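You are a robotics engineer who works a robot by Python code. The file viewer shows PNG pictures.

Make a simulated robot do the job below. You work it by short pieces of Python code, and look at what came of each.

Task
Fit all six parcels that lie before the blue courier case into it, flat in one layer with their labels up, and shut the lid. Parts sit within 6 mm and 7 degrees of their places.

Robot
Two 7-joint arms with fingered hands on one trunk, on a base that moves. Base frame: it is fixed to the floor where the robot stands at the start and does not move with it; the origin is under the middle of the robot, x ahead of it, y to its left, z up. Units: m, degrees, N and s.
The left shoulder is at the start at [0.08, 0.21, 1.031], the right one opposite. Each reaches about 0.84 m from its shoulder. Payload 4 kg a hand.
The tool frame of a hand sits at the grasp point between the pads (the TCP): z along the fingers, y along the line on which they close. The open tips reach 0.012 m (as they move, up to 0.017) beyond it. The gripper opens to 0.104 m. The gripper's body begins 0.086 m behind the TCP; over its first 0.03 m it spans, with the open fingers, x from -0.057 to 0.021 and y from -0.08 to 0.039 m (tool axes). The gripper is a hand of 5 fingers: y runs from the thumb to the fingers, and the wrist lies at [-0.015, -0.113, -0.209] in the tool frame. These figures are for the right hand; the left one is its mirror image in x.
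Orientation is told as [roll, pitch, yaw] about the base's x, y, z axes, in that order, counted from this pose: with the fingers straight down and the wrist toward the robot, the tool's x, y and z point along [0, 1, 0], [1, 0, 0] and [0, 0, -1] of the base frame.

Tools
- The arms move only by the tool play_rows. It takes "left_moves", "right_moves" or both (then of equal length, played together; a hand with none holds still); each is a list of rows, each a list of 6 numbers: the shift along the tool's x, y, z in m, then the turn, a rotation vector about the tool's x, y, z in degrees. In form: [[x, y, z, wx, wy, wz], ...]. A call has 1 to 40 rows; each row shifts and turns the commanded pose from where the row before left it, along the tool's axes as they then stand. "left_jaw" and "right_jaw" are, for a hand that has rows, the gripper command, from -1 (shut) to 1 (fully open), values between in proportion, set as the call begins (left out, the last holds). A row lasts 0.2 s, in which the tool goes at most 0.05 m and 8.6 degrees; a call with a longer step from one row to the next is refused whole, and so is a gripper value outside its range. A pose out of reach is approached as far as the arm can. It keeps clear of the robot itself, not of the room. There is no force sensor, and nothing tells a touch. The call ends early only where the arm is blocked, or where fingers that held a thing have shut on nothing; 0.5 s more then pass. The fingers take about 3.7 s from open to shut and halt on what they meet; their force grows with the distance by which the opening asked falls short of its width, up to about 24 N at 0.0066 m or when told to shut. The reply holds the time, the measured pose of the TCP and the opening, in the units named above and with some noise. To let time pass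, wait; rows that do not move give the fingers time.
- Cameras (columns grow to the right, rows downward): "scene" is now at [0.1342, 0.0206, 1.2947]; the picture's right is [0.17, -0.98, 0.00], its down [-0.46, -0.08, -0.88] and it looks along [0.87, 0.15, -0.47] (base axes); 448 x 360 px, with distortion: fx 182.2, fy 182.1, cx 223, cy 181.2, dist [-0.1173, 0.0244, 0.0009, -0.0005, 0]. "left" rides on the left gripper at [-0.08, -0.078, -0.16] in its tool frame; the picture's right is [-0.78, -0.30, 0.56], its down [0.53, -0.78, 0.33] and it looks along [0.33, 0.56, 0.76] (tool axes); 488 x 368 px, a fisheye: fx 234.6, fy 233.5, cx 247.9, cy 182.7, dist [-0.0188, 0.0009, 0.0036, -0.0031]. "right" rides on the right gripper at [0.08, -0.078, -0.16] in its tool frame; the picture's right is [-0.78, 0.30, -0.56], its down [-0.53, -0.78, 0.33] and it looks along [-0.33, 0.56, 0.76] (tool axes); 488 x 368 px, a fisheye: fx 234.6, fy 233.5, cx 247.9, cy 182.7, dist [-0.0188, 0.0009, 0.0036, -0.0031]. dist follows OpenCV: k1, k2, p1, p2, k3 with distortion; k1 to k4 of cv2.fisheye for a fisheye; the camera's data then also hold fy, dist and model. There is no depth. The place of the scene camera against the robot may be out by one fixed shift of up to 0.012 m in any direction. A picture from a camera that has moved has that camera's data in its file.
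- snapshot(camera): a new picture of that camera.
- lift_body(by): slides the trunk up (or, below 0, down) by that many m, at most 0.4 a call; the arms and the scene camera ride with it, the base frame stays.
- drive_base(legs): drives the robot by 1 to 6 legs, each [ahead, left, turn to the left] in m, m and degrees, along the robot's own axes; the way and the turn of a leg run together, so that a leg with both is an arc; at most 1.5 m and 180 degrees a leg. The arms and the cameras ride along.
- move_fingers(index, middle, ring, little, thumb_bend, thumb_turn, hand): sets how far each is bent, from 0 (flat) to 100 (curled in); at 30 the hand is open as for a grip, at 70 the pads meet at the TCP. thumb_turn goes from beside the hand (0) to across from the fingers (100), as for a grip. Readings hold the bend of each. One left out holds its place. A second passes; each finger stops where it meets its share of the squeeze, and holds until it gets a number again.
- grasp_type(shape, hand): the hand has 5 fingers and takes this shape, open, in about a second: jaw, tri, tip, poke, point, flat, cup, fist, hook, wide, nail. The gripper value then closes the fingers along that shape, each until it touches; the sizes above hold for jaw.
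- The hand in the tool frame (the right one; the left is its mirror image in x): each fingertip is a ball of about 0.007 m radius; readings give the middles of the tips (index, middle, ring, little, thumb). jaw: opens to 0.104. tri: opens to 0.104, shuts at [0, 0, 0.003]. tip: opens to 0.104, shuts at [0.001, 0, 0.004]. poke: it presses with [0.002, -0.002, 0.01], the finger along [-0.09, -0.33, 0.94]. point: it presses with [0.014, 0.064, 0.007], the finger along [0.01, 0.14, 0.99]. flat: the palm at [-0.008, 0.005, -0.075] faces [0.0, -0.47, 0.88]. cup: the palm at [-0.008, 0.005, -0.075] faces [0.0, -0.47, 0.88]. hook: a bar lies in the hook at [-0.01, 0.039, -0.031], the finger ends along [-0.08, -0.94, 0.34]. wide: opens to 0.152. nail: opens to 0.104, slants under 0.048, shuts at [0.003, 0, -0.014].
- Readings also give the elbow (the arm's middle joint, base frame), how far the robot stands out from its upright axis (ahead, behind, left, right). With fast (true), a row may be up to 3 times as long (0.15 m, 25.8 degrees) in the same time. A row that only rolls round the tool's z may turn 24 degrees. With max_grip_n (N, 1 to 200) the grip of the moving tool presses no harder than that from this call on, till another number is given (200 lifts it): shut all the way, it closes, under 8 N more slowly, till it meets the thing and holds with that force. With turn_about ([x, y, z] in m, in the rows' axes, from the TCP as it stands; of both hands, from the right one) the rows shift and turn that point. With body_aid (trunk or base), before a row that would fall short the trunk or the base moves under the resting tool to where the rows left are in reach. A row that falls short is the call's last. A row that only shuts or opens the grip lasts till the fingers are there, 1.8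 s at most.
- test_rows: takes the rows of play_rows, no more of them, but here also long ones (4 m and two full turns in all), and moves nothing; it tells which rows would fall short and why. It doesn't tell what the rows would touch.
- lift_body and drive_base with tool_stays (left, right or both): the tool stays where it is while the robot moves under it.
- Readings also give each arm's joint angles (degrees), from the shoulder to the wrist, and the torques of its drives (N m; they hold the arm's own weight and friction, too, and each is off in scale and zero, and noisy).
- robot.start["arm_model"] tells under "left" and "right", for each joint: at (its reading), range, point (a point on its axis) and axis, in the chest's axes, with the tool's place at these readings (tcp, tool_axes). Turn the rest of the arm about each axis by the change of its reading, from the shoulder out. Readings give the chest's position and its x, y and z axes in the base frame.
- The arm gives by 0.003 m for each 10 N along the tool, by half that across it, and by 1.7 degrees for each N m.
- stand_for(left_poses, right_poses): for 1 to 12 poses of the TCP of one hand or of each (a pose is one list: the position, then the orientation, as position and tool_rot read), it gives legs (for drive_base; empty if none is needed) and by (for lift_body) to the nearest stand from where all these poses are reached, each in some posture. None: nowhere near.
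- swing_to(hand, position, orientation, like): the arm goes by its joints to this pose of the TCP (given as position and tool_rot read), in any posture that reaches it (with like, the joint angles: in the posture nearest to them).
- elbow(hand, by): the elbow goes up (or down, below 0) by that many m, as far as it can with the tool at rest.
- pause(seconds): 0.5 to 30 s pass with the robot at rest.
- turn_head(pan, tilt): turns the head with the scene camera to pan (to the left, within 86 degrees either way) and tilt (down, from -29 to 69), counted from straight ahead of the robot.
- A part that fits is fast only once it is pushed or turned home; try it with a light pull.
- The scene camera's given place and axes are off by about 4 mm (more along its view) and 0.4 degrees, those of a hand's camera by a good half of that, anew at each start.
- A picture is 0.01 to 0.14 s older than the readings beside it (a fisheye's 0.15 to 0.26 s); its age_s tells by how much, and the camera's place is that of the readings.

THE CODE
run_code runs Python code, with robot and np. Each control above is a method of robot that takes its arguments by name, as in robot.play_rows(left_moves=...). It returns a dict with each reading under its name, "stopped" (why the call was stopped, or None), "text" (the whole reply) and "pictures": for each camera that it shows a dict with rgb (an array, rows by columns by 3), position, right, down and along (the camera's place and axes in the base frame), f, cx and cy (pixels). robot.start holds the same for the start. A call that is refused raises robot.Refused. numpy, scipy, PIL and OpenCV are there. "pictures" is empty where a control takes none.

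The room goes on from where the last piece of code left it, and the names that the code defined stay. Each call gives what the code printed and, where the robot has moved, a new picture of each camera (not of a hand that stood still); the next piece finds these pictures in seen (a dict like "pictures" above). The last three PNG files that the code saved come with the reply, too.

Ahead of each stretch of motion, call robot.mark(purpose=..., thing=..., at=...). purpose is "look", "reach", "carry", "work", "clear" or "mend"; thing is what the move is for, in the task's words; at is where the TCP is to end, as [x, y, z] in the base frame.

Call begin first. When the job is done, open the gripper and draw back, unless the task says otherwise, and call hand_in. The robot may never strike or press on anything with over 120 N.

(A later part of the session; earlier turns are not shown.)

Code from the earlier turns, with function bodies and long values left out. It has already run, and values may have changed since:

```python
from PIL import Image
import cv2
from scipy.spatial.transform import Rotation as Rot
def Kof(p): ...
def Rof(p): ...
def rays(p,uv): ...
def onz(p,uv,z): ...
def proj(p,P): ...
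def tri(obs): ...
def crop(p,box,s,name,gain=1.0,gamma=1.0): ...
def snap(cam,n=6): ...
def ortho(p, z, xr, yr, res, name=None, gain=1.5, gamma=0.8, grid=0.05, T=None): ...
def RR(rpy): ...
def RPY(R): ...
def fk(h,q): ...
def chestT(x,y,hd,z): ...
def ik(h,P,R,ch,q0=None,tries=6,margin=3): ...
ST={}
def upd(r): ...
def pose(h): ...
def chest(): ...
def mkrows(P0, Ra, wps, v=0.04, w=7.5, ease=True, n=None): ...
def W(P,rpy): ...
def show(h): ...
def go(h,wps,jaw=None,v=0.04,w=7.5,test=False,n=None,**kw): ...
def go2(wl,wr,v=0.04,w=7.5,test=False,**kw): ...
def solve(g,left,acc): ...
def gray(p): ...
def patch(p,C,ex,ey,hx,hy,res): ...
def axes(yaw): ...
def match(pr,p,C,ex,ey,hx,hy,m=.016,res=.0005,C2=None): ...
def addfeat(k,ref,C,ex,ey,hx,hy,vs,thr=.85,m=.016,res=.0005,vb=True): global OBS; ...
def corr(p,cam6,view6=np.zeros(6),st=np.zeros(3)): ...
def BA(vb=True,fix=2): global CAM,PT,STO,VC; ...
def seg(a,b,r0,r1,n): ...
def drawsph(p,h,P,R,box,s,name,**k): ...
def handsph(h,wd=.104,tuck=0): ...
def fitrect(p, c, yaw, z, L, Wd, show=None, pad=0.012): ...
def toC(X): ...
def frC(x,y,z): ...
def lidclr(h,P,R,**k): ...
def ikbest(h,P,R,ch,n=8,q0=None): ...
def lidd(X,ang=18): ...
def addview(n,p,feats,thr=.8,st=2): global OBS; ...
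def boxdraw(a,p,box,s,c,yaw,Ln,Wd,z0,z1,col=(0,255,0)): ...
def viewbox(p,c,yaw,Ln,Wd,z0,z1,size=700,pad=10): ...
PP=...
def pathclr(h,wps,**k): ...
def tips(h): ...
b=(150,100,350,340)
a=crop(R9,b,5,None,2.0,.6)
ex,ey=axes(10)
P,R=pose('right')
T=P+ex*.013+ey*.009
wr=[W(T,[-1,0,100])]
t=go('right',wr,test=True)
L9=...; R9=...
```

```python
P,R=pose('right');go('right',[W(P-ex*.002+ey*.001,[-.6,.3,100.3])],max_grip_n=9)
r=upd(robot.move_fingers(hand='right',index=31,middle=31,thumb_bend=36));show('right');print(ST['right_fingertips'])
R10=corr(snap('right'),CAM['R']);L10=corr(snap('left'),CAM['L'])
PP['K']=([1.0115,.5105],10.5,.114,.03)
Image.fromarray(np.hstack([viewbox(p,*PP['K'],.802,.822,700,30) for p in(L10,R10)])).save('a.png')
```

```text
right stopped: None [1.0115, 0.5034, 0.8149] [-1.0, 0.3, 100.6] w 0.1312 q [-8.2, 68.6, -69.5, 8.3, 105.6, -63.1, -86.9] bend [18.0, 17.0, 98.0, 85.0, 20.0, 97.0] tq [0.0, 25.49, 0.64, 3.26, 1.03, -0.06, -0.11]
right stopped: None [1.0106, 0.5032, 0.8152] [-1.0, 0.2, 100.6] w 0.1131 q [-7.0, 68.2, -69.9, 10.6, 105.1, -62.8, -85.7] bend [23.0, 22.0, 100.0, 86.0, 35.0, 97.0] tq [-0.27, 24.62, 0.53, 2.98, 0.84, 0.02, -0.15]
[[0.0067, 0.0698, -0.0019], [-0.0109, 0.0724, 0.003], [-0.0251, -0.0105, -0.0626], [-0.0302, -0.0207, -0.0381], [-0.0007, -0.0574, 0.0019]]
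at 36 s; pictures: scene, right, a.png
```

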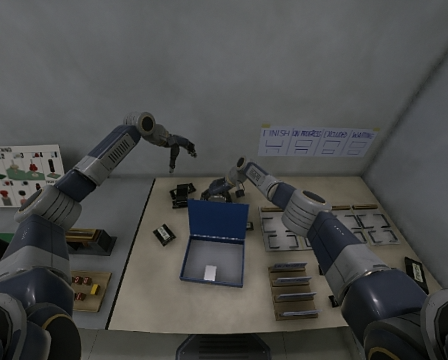

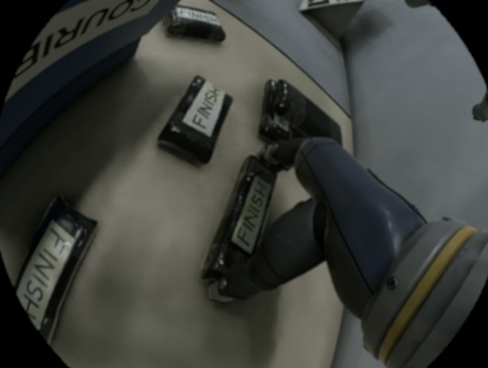

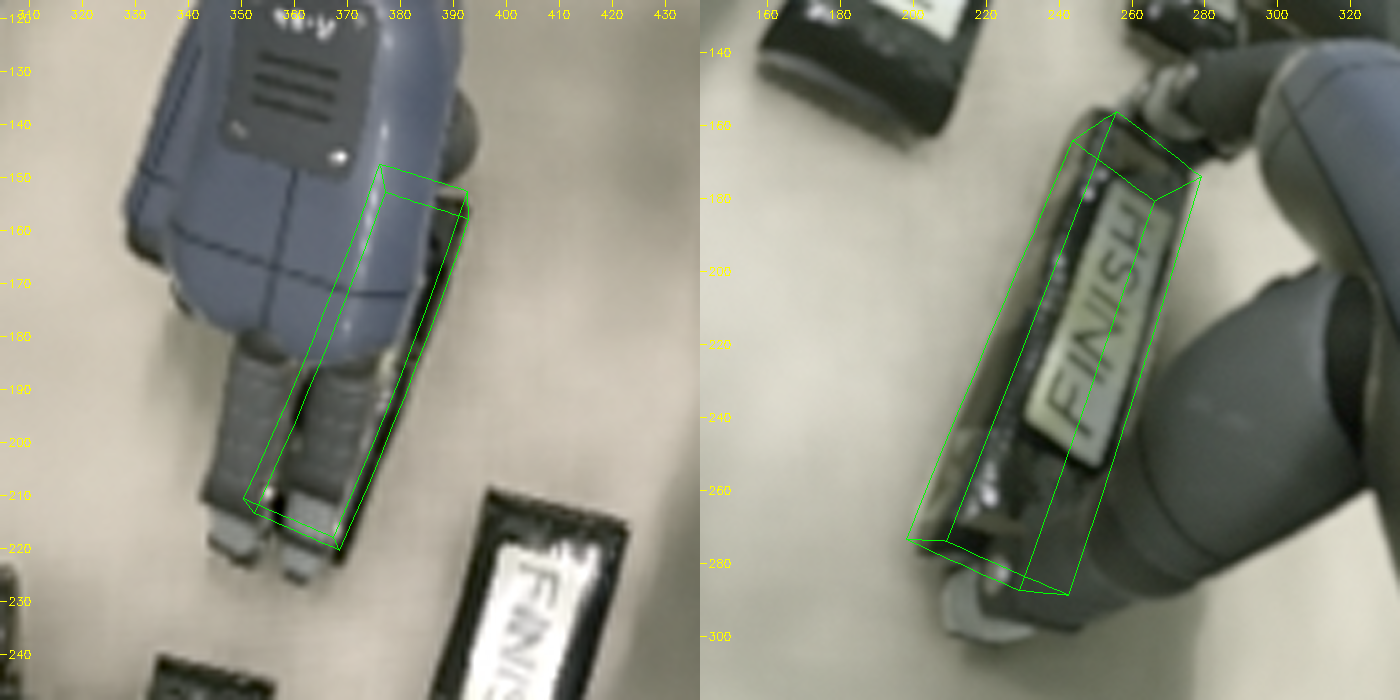

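```python
Pg,Rg=pose('right');HOLD=dict(c=Rg.T@(np.array([1.0115,.5105,.812])-Pg),R=Rg.T@Rot.from_euler('z',10.5,degrees=True).as_matrix());print(HOLD['c'])
robot.mark(purpose="carry",thing="114 mm parcel to the back wall of the case",at=list(map(float,frC(.054,-.007,.819))))
go('right',[W([1.008,.5,.85],[0,0,100.3]),W([1.0,.485,.90],[0,0,99])],v=.018)
print(ST['right_fingertips'])
def held(h):
    P,R=pose(h);Ro=R@HOLD['R'];return P+R@HOLD['c'],Rot.from_matrix(Ro).as_euler('xyz',degrees=True)
R11=corr(snap('right'),CAM['R']);L11=corr(snap('left'),CAM['L'])
c,e=held('right');print(c,e)
Image.fromarray(np.hstack([viewbox(p,c,e[2],.114,.03,c[2]-.01,c[2]+.01,700,30) for p in(L11,R11)])).save('a.png')
```

```text
[-0.0022  0.007   0.0032]
right stopped: None [0.9992, 0.485, 0.9009] [0.1, 0.0, 98.7] w 0.1062 q [7.8, 71.7, -74.9, 38.0, 100.5, -66.2, -65.5] bend [24.0, 27.0, 100.0, 88.0, 35.0, 97.0] tq [0.17, 23.96, 3.18, 3.0, 0.85, 0.43, -0.1]
[[0.0071, 0.0679, -0.0008], [-0.012, 0.0641, 0.0045], [-0.0241, -0.0094, -0.0642], [-0.0324, -0.0201, -0.0426], [0.0038, -0.0532, 0.0026]]
[1.0003 0.4923 0.8977] [0.1981 1.1003 8.6   ]
at 38 s; pictures: scene, right, a.png
```

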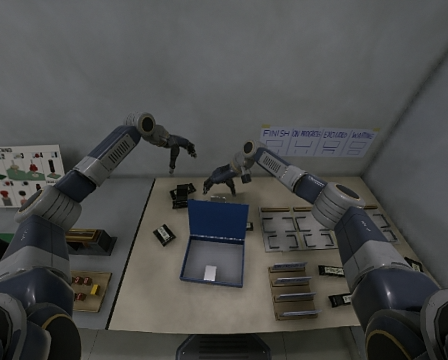

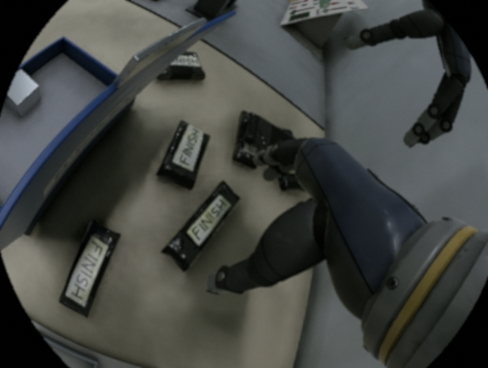

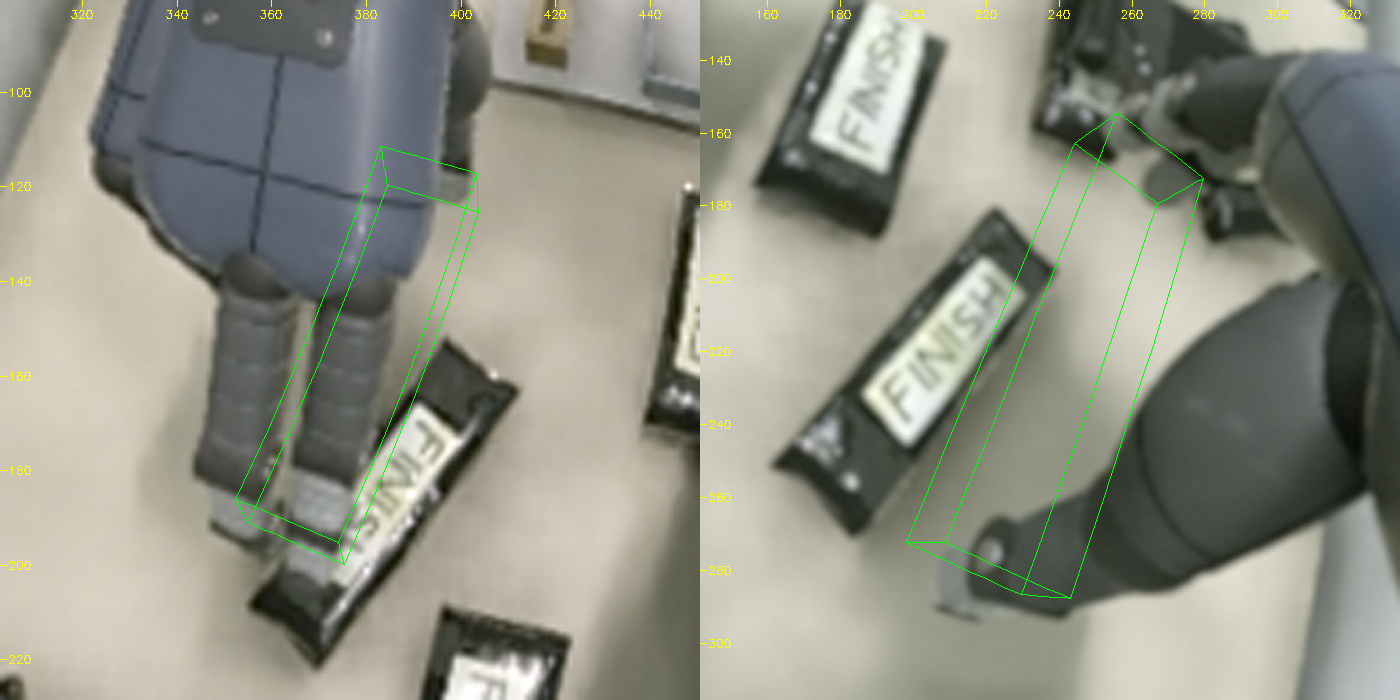

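```python
a=[ortho(p,.822,(.88,1.08),(.33,.65),.0004,None,1.9,.6,.025) for p in (R11,L11)]
Image.fromarray(np.hstack(a)).save('a.png')
c=[.992,.492];yw=-9
for nm,h,yaw,wd in(('Kw','left',yw,.05),('Kw','right',yw,.05),('Kl','right',yw+90,.135),('Kl','left',yw-90,.135)):
    print(nm,h)
    for pit in((0,5,10,15) if nm=='Kw' else (0,)):
        print('  pitch',pit,[(ro,lidclr(h,np.r_[c,.817],RR([ro*(1 if h=='right' else -1),pit,yaw]),wd=wd,tuck=2)[0]) for ro in(-10,0,10,15,20,25,30)])
crop(R11,(330,0,488,160),7,'b.png',1.9,.6)
crop(R10,(180,230,280,330),10,'c.png',2.2,.55)
```

```text
Kw left
  pitch 0 [(-10, -26), (0, -22), (10, -20), (15, -17), (20, -14), (25, -10), (30, 0)]
  pitch 5 [(-10, -21), (0, -12), (10, -7), (15, -2), (20, 1), (25, 6), (30, 13)]
  pitch 10 [(-10, -8), (0, 0), (10, 9), (15, 15), (20, 17), (25, 19), (30, 25)]
  pitch 15 [(-10, 8), (0, 16), (10, 26), (15, 32), (20, 35), (25, 35), (30, 38)]
Kw right
  pitch 0 [(-10, -13), (0, -27), (10, -24), (15, -22), (20, -16), (25, -18), (30, -17)]
  pitch 5 [(-10, -8), (0, -20), (10, -26), (15, -29), (20, -23), (25, -23), (30, -27)]
  pitch 10 [(-10, 3), (0, -6), (10, -16), (15, -21), (20, -18), (25, -17), (30, -27)]
  pitch 15 [(-10, 18), (0, 10), (10, -2), (15, -7), (20, -7), (25, -7), (30, -18)]
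Kl right
  pitch 0 [(-10, -8), (0, -22), (10, 9), (15, 25), (20, 40), (25, 56), (30, 71)]
Kl left
  pitch 0 [(-10, 5), (0, 23), (10, 52), (15, 68), (20, 84), (25, 100), (30, 116)]
at 38 s; pictures: a.png, b.png, c.png
```

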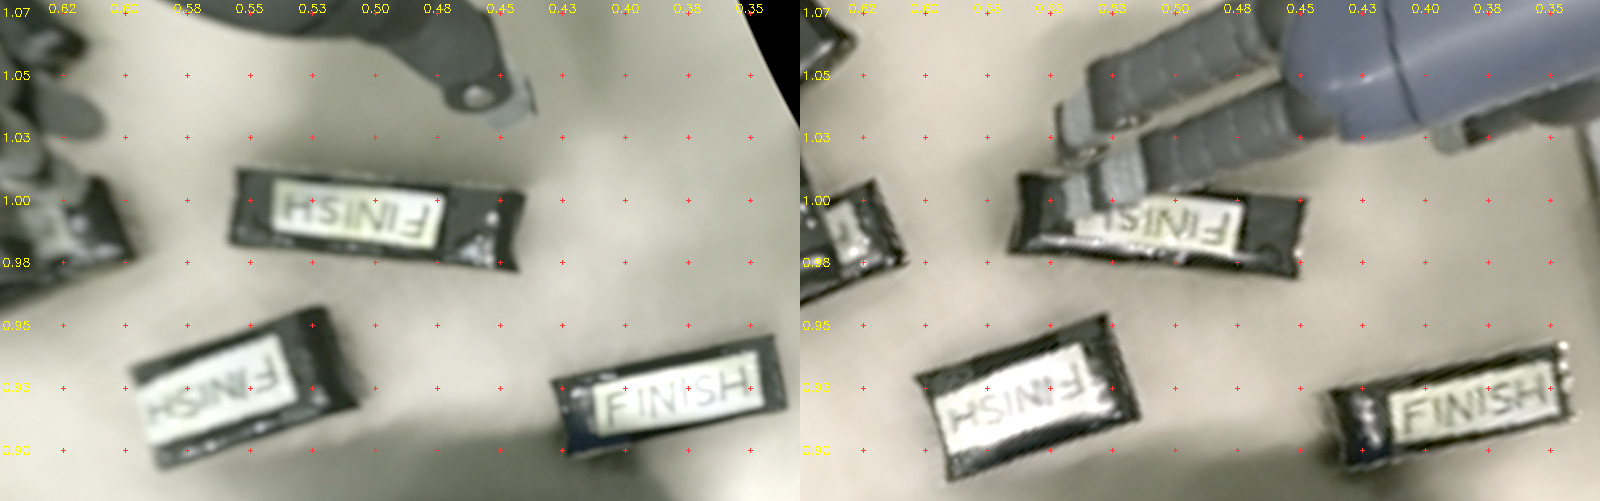

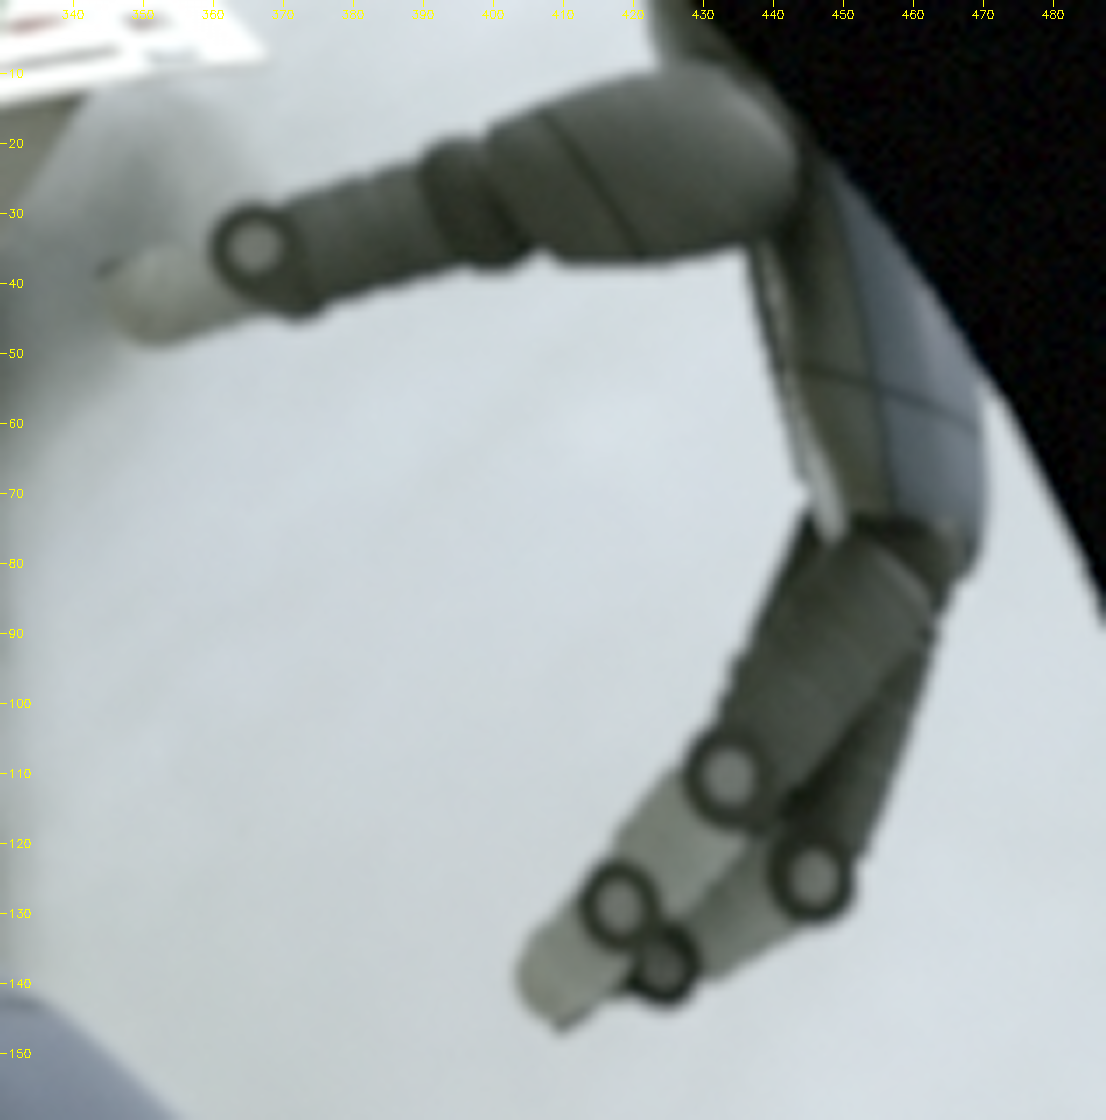

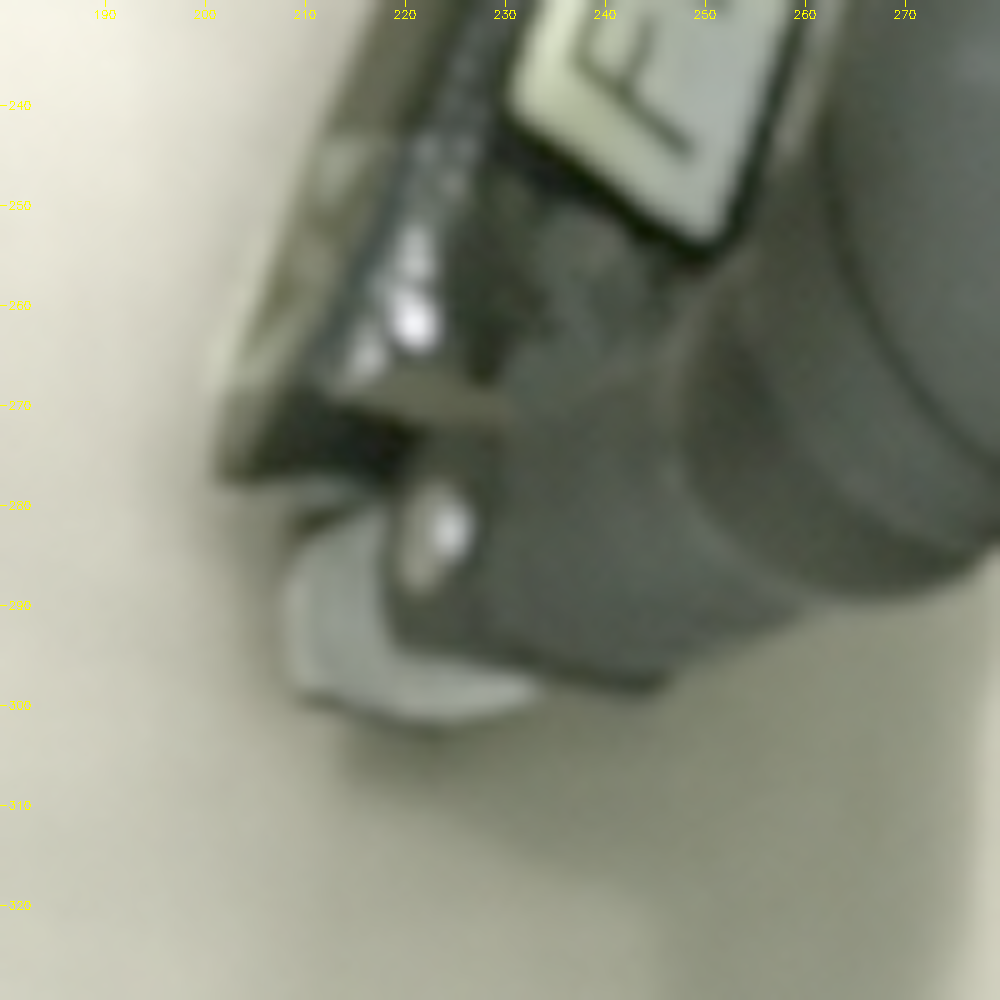

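```python
PP['K']=([.9925,.503],-5.5,.114,.03);PP['L']=([.921,.381],10.5,.09,.03)
robot.mark(purpose="reach",thing="90 mm parcel behind the lid",at=[.92,.381,.818])
r=upd(robot.grasp_type(shape='tri',hand='right'));show('right');print(ST['right_fingertips'])
wr=[W([.95,.395,.885],[2,0,100.5]),W([.9205,.381,.85],[1,0,100.5])]
c=pathclr('right',wr,wd=.104);print(c)
if c[0]>12:
    go('right',wr,jaw=1,v=.03,max_grip_n=12);print(ST['right_fingertips'])
    R12=snap('right');L12=snap('left');addview('R12',R12,'L M');addview('L12',L12,'M G tabBL')
    Image.fromarray(np.hstack([viewbox(VC[v],*PP['L'],.802,.821,700,40) for v in('L12','R12')])).save('a.png')
```

```text
right stopped: None [0.9991, 0.4851, 0.9009] [0.1, 0.0, 98.7] w 0.0965 q [7.8, 71.7, -74.9, 38.0, 100.5, -66.2, -65.5] bend [30.0, 30.0, 96.0, 96.0, 34.0, 97.0] tq [0.26, 23.04, 3.11, 3.14, 0.85, 0.39, -0.11]
[[0.0086, 0.0594, 0.003], [-0.0095, 0.059, 0.0044], [-0.025, -0.0083, -0.0566], [-0.0356, -0.0095, -0.0605], [0.0007, -0.059, 0.0011]]
(9, [0.001, -0.016, -0.103])
at 39 s; pictures: scene, right
```

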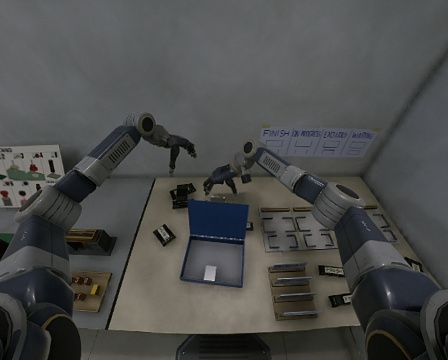

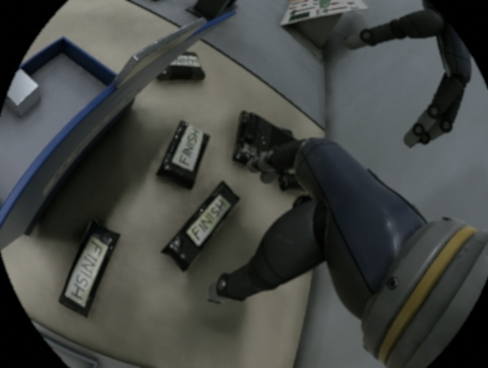

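```python
wr=[W([.955,.395,.885],[4,0,100.5]),W([.925,.382,.85],[6,0,100.5])]
c=pathclr('right',wr,wd=.104,tuck=2);print(c)
if c[0]>12:
    go('right',wr,jaw=1,v=.03,max_grip_n=12);print(ST['right_fingertips'])
    R12=snap('right');L12=snap('left');addview('R12',R12,'L M');addview('L12',L12,'M G tabBL')
    Image.fromarray(np.hstack([viewbox(VC[v],*PP['L'],.802,.821,700,40) for v in('L12','R12')])).save('a.png')
```

```text
(21, [0.008, 0.024, -0.077])
right stopped: stopped in row 1 (right hand): the held thing left the tool; the commanded pose is now the measured one [0.9961, 0.4758, 0.8984] [0.9, 0.2, 99.2] w 0.0964 q [9.8, 71.0, -75.1, 40.2, 100.1, -67.0, -65.4] bend [30.0, 30.0, 95.0, 96.0, 35.0, 97.0] tq [0.15, 23.38, 3.31, 3.02, 0.9, 0.25, -0.14]
[[0.0086, 0.0594, 0.003], [-0.0095, 0.059, 0.0044], [-0.0246, -0.0065, -0.0556], [-0.0364, -0.0091, -0.0609], [0.0002, -0.0591, 0.0016]]
R12 L 0.95 [0.9 0.3 0. ]
R12 M 0.85 [1.3 1.4 0. ]
L12 M 0.98 [-2.3  0.1  0. ]
L12 G 0.97 [-2.8  0.2  0. ]
L12 tabBL 0.98 [-2.8  0.1  0. ]
at 47 s; pictures: scene, right, a.png
```

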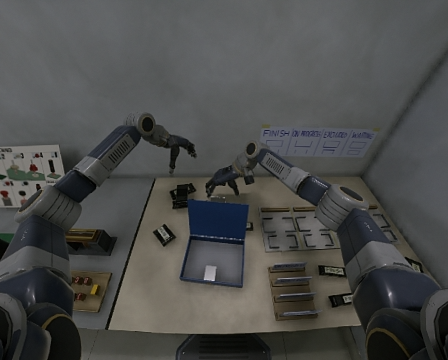

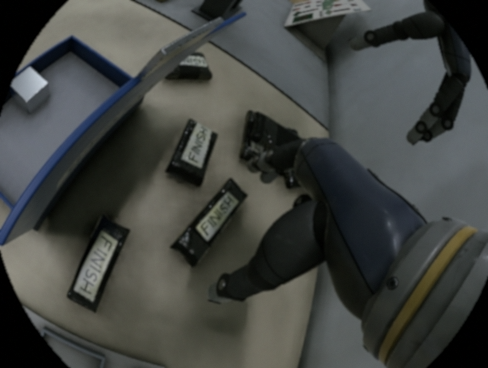

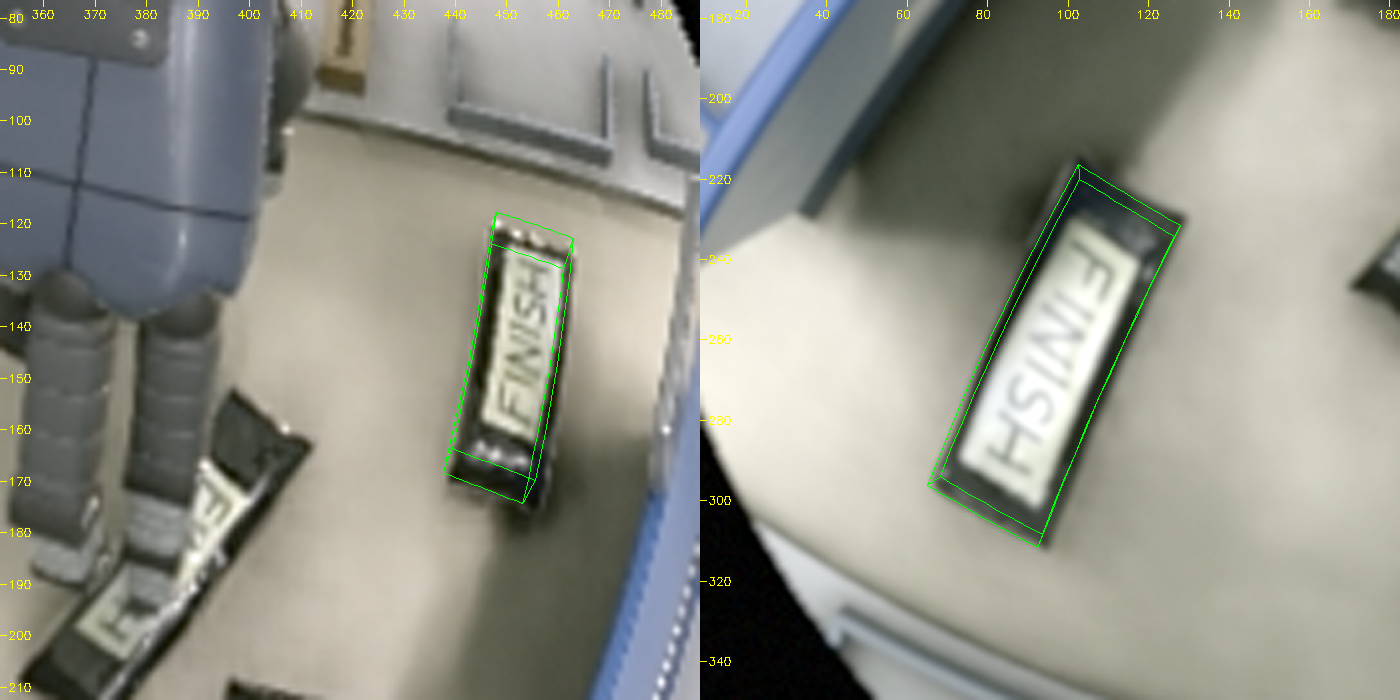

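```python
wr=[W([.955,.395,.88],[4,0,100.5]),W([.923,.382,.842],[5,0,100.5])]
print(pathclr('right',wr,wd=.104,tuck=2))
go('right',wr,v=.03);print(ST['right_fingertips'])
R13=snap('right',3);L13=snap('left',3);addview('R13',R13,'L M');addview('L13',L13,'M G tabBL')
Image.fromarray(np.hstack([viewbox(VC[v],*PP['L'],.802,.821,700,40) for v in('L13','R13')])).save('a.png')
```

```text
(20, [0.008, 0.024, -0.077])
right stopped: None [0.9222, 0.3814, 0.843] [4.9, -0.2, 100.5] w 0.0964 q [32.1, 59.2, -82.0, 63.9, 94.5, -67.8, -63.6] bend [30.0, 30.0, 95.0, 96.0, 35.0, 97.0] tq [-0.53, 17.67, 4.19, 3.73, 1.03, 0.18, -0.13]
[[0.0086, 0.0594, 0.003], [-0.0095, 0.059, 0.0044], [-0.0246, -0.0065, -0.0556], [-0.0364, -0.0091, -0.0609], [0.0002, -0.0591, 0.0016]]
R13 L 0.73 [0.4 1.4 0. ]
R13 M 0.0 None
L13 M 0.98 [-3.1 -0.4  0. ]
L13 G 0.97 [-3.2 -0.4  0. ]
L13 tabBL 0.99 [-4.4 -1.8  0. ]
at 53 s; pictures: scene, right, a.png
```

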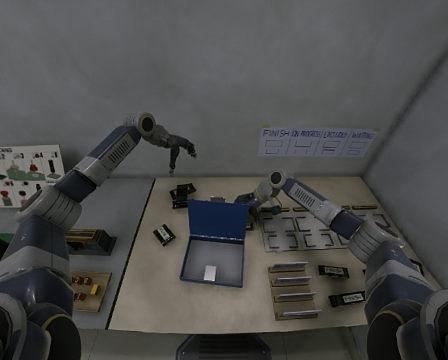

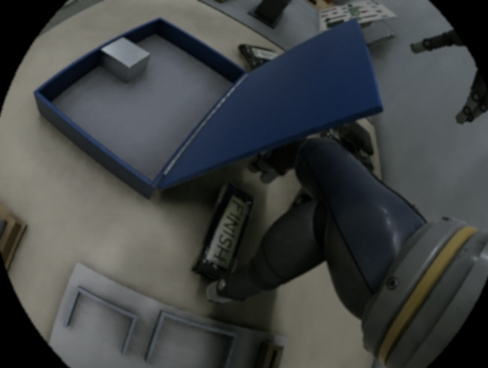

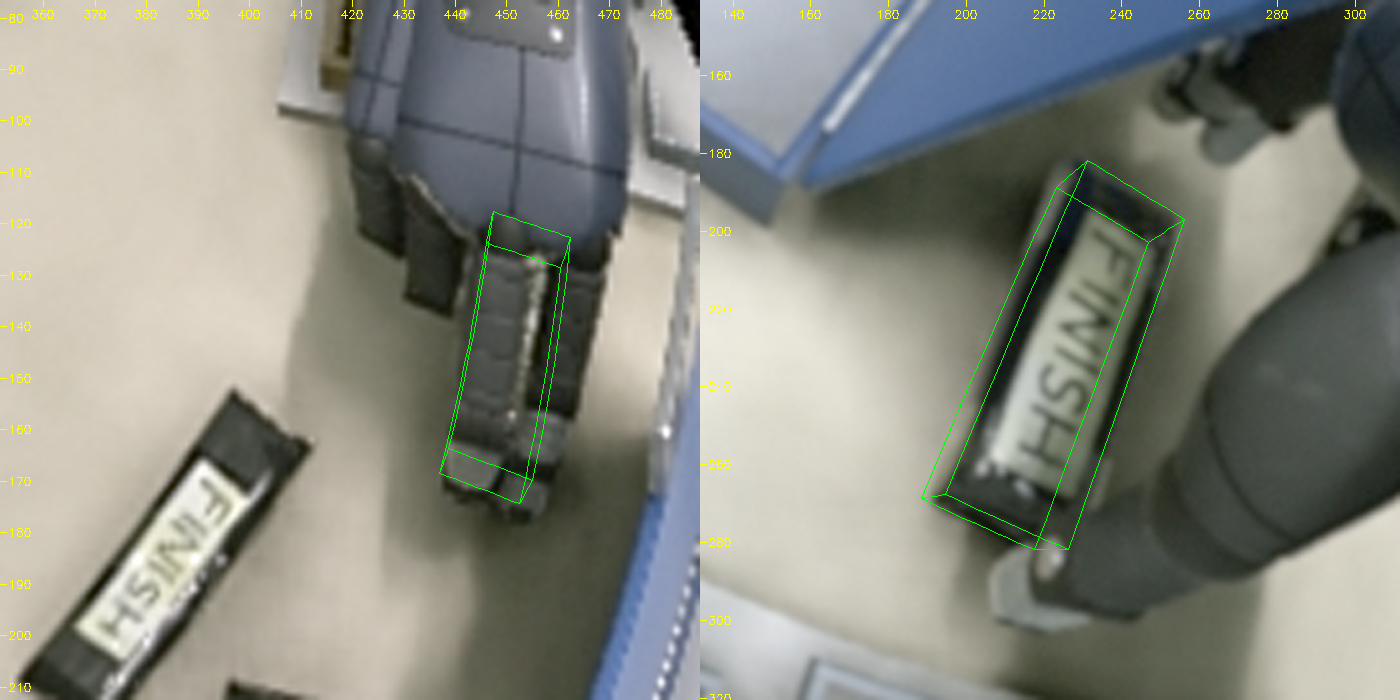

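```python
wr=[W([.921,.382,.818],[2,0,100.5])];print(pathclr('right',wr,wd=.104,tuck=2))
go('right',wr,v=.01)
def jaw(h,val,n=1,**kw):
    r=upd(robot.play_rows(**{h+'_moves':[[0]*6]*n,h+'_jaw':val},**kw));show(h);print(ST[h+'_fingertips']);return r
jaw('right',-1,3,max_grip_n=12)
R14=corr(snap('right',3),CAM['R']);L14=corr(snap('left',3),CAM['L'])
PP['L']=([.921,.382],10.5,.09,.03)
Image.fromarray(np.hstack([viewbox(p,*PP['L'],.802,.821,700,30) for p in(L14,R14)])).save('a.png')
```

```text
(20, [0.001, -0.016, -0.103])
right stopped: None [0.9208, 0.3822, 0.8176] [2.2, 0.0, 100.5] w 0.0964 q [33.0, 57.0, -84.4, 64.3, 92.4, -63.4, -65.5] bend [30.0, 30.0, 95.0, 96.0, 35.0, 97.0] tq [-0.41, 17.68, 4.29, 3.42, 0.92, 0.3, -0.16]
right stopped: None [0.9204, 0.3818, 0.8179] [2.1, 0.0, 100.5] w 0.0874 q [33.0, 57.1, -84.4, 64.3, 92.5, -63.4, -65.4] bend [35.0, 35.0, 98.0, 98.0, 38.0, 98.0] tq [0.15, 15.92, 3.03, 3.12, 0.58, 0.25, -0.14]
[[0.0095, 0.0521, 0.0033], [-0.0097, 0.0524, 0.0039], [-0.0253, -0.0069, -0.0591], [-0.0358, -0.0078, -0.0647], [-0.0002, -0.0491, 0.0027]]
at 58 s; pictures: scene, right, a.png
```

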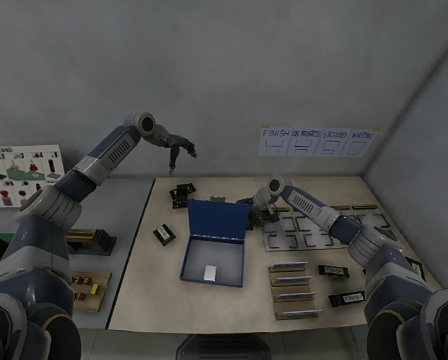

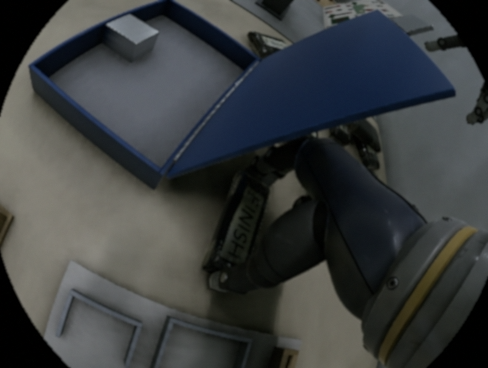

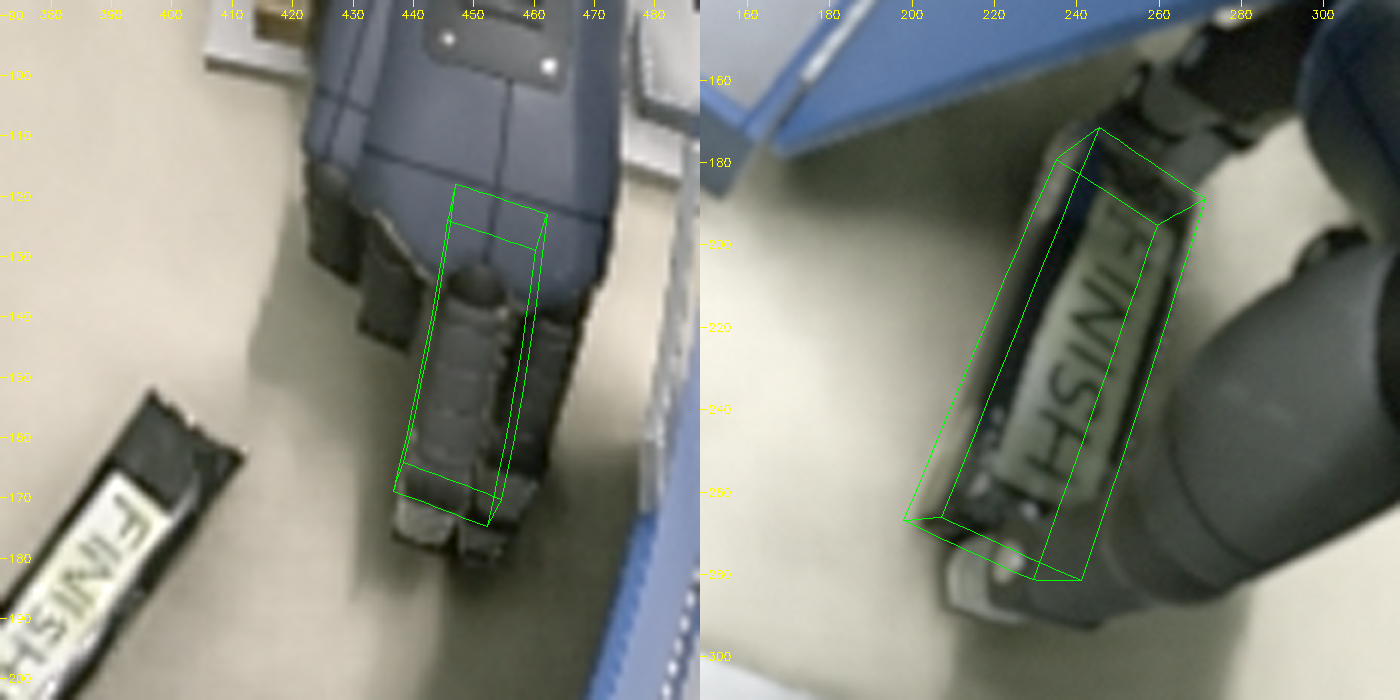

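```python
def sethold(h,c,yaw):
    global HOLD
    Pg,Rg=pose(h);HOLD=dict(c=Rg.T@(np.array(c)-Pg),R=Rg.T@Rot.from_euler('z',yaw,degrees=True).as_matrix());print(HOLD['c'])
sethold('right',[.921,.383,.8115],10.5)
robot.mark(purpose="carry",thing="90 mm parcel to the right wall of the case",at=list(map(float,frC(.008,-.078,.822))))
wr=[W([.924,.381,.84],[3,0,100.5]),W([.925,.35,.865],[3,0,98])];print(pathclr('right',wr,wd=.09,tuck=2))
go('right',wr,v=.012);print(ST['right_fingertips'])
R15=corr(snap('right',3),CAM['R']);L15=corr(snap('left',3),CAM['L'])
c,e=held('right');print(c,e)
Image.fromarray(np.hstack([viewbox(p,c,e[2],.09,.03,c[2]-.0095,c[2]+.0095,700,30) for p in(L15,R15)])).save('a.png')
wr=[W([.91,.285,.905],[2,0,85]),W([.82,.285,.915],[2,0,45]),W(frC(.0,-.085,.885),[2,0,10]),W(frC(.004,-.078,.858),[2,0,6.5])]
print(pathclr('right',wr,wd=.09,tuck=2));print(go('right',wr,test=True))
print(tri([(VC['R5'],(228/3,700/3)),(VC['R7'],(150/3,790/3))]))
```

```text
[-0.001   0.0011  0.0064]
(10, [0.006, 0.011, -0.086])
right stopped: stopped in row 4 (right hand): the held thing left the tool; the commanded pose is now the measured one [0.9249, 0.3728, 0.845] [2.7, 0.2, 100.0] w 0.067 q [34.7, 59.4, -82.9, 67.0, 93.0, -66.7, -62.8] bend [42.0, 43.0, 95.0, 96.0, 46.0, 99.0] tq [-0.47, 17.61, 4.02, 3.48, 0.95, 0.28, -0.18]
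[[0.0093, 0.0437, 0.0037], [-0.009, 0.0422, 0.004], [-0.0253, -0.007, -0.0543], [-0.0362, -0.009, -0.0626], [-0.0001, -0.0389, 0.0037]]
[0.9254 0.374  0.8386] [-0.2     0.6     9.9979]
(3, [0.008, 0.024, -0.077])
every row is in reach
right fingertips at the last pose, as now bent (base frame): [[0.777, 0.388, 0.855], [0.778, 0.37, 0.854], [0.766, 0.351, 0.912], [0.766, 0.339, 0.919], [0.757, 0.377, 0.855]]
(array([0.7686, 0.249 , 0.8668]), [array([0., 0.]), array([-0., -0.])])
at 61 s; pictures: scene, right, a.png
```

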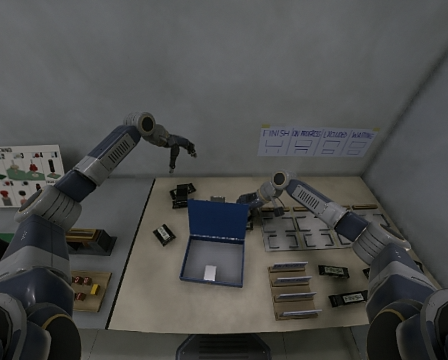

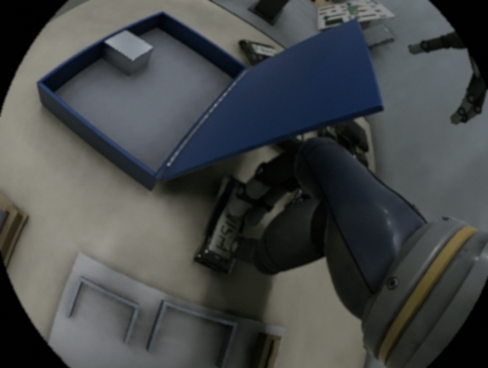

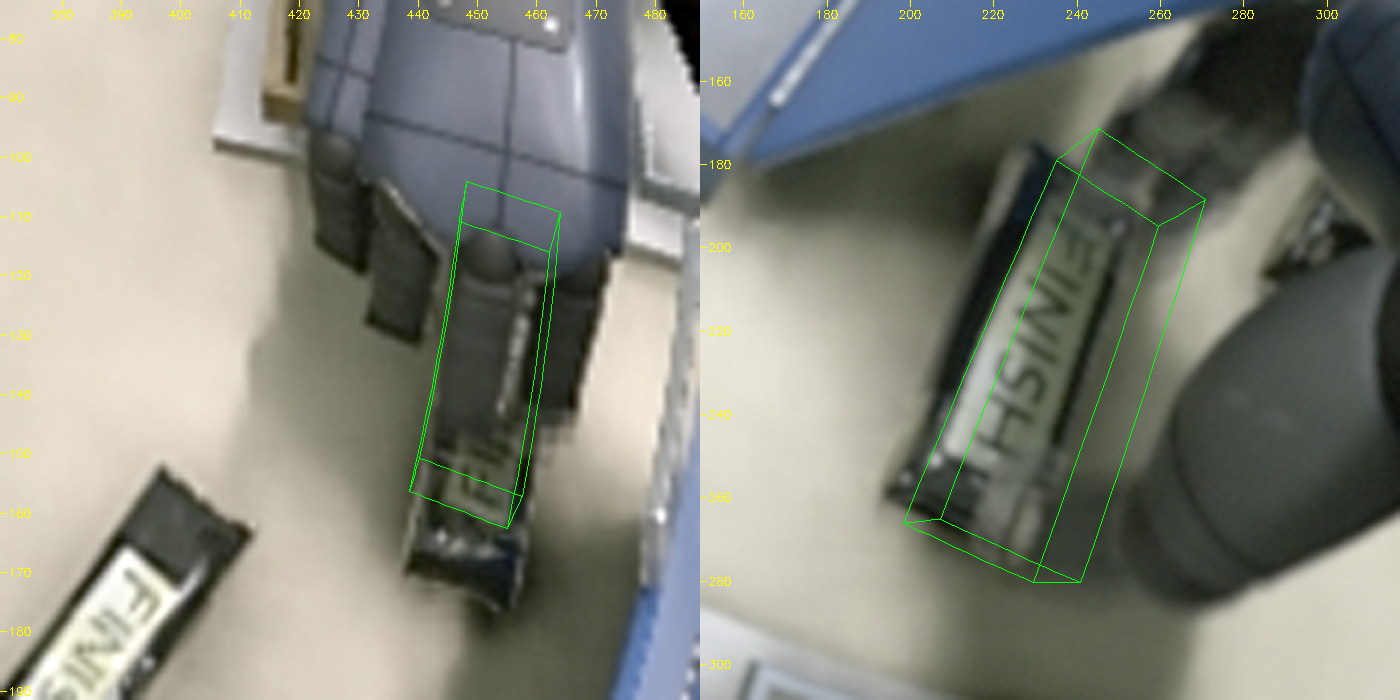

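```python
R16=snap('right',3);L16=snap('left',3)
tl=tips('left');print(ST['left_position'],ST['left_tool_rot'])
o=[]
for p in (VC['R7'],VC['R8'],R11,VC['R13']):
    m=proj(p,tl[4])[0];b=(int(m[0])-18,max(0,int(m[1])-18),int(m[0])+18,max(0,int(m[1])-18)+36);a=crop(p,b,10,None,1.8,.7)
    q=(m-b[:2]+.5)*10;cv2.circle(a,(int(q[0]),int(q[1])),int(.007/np.linalg.norm(tl[4]-p['position'])*234*10),(0,255,0),1);o.append(a);print(np.linalg.norm(tl[4]-p['position']),tl[4]-p['position'])
Image.fromarray(np.hstack(o)).save('a.png')
Image.fromarray(np.vstack([crop(R10,(140,0,260,50),10,None,2.2,.55),crop(R10,(140,65,260,170),10,None,2.2,.55)])).save('b.png')
crop(R16,(150,120,350,300),6,'c.png',2.2,.55)
```

```text
[1.0199, 0.6392, 1.0179] [0.1, 0.0, -25.0]
0.44895422402942503 [ 0.0767  0.3755 -0.2339]
0.3182662124920178 [ 0.021   0.3174 -0.0093]
0.2725120122654639 [ 0.0304  0.2675 -0.0425]
0.38242223797681224 [0.0926 0.3709 0.0098]
at 61 s; pictures: a.png, b.png, c.png
```

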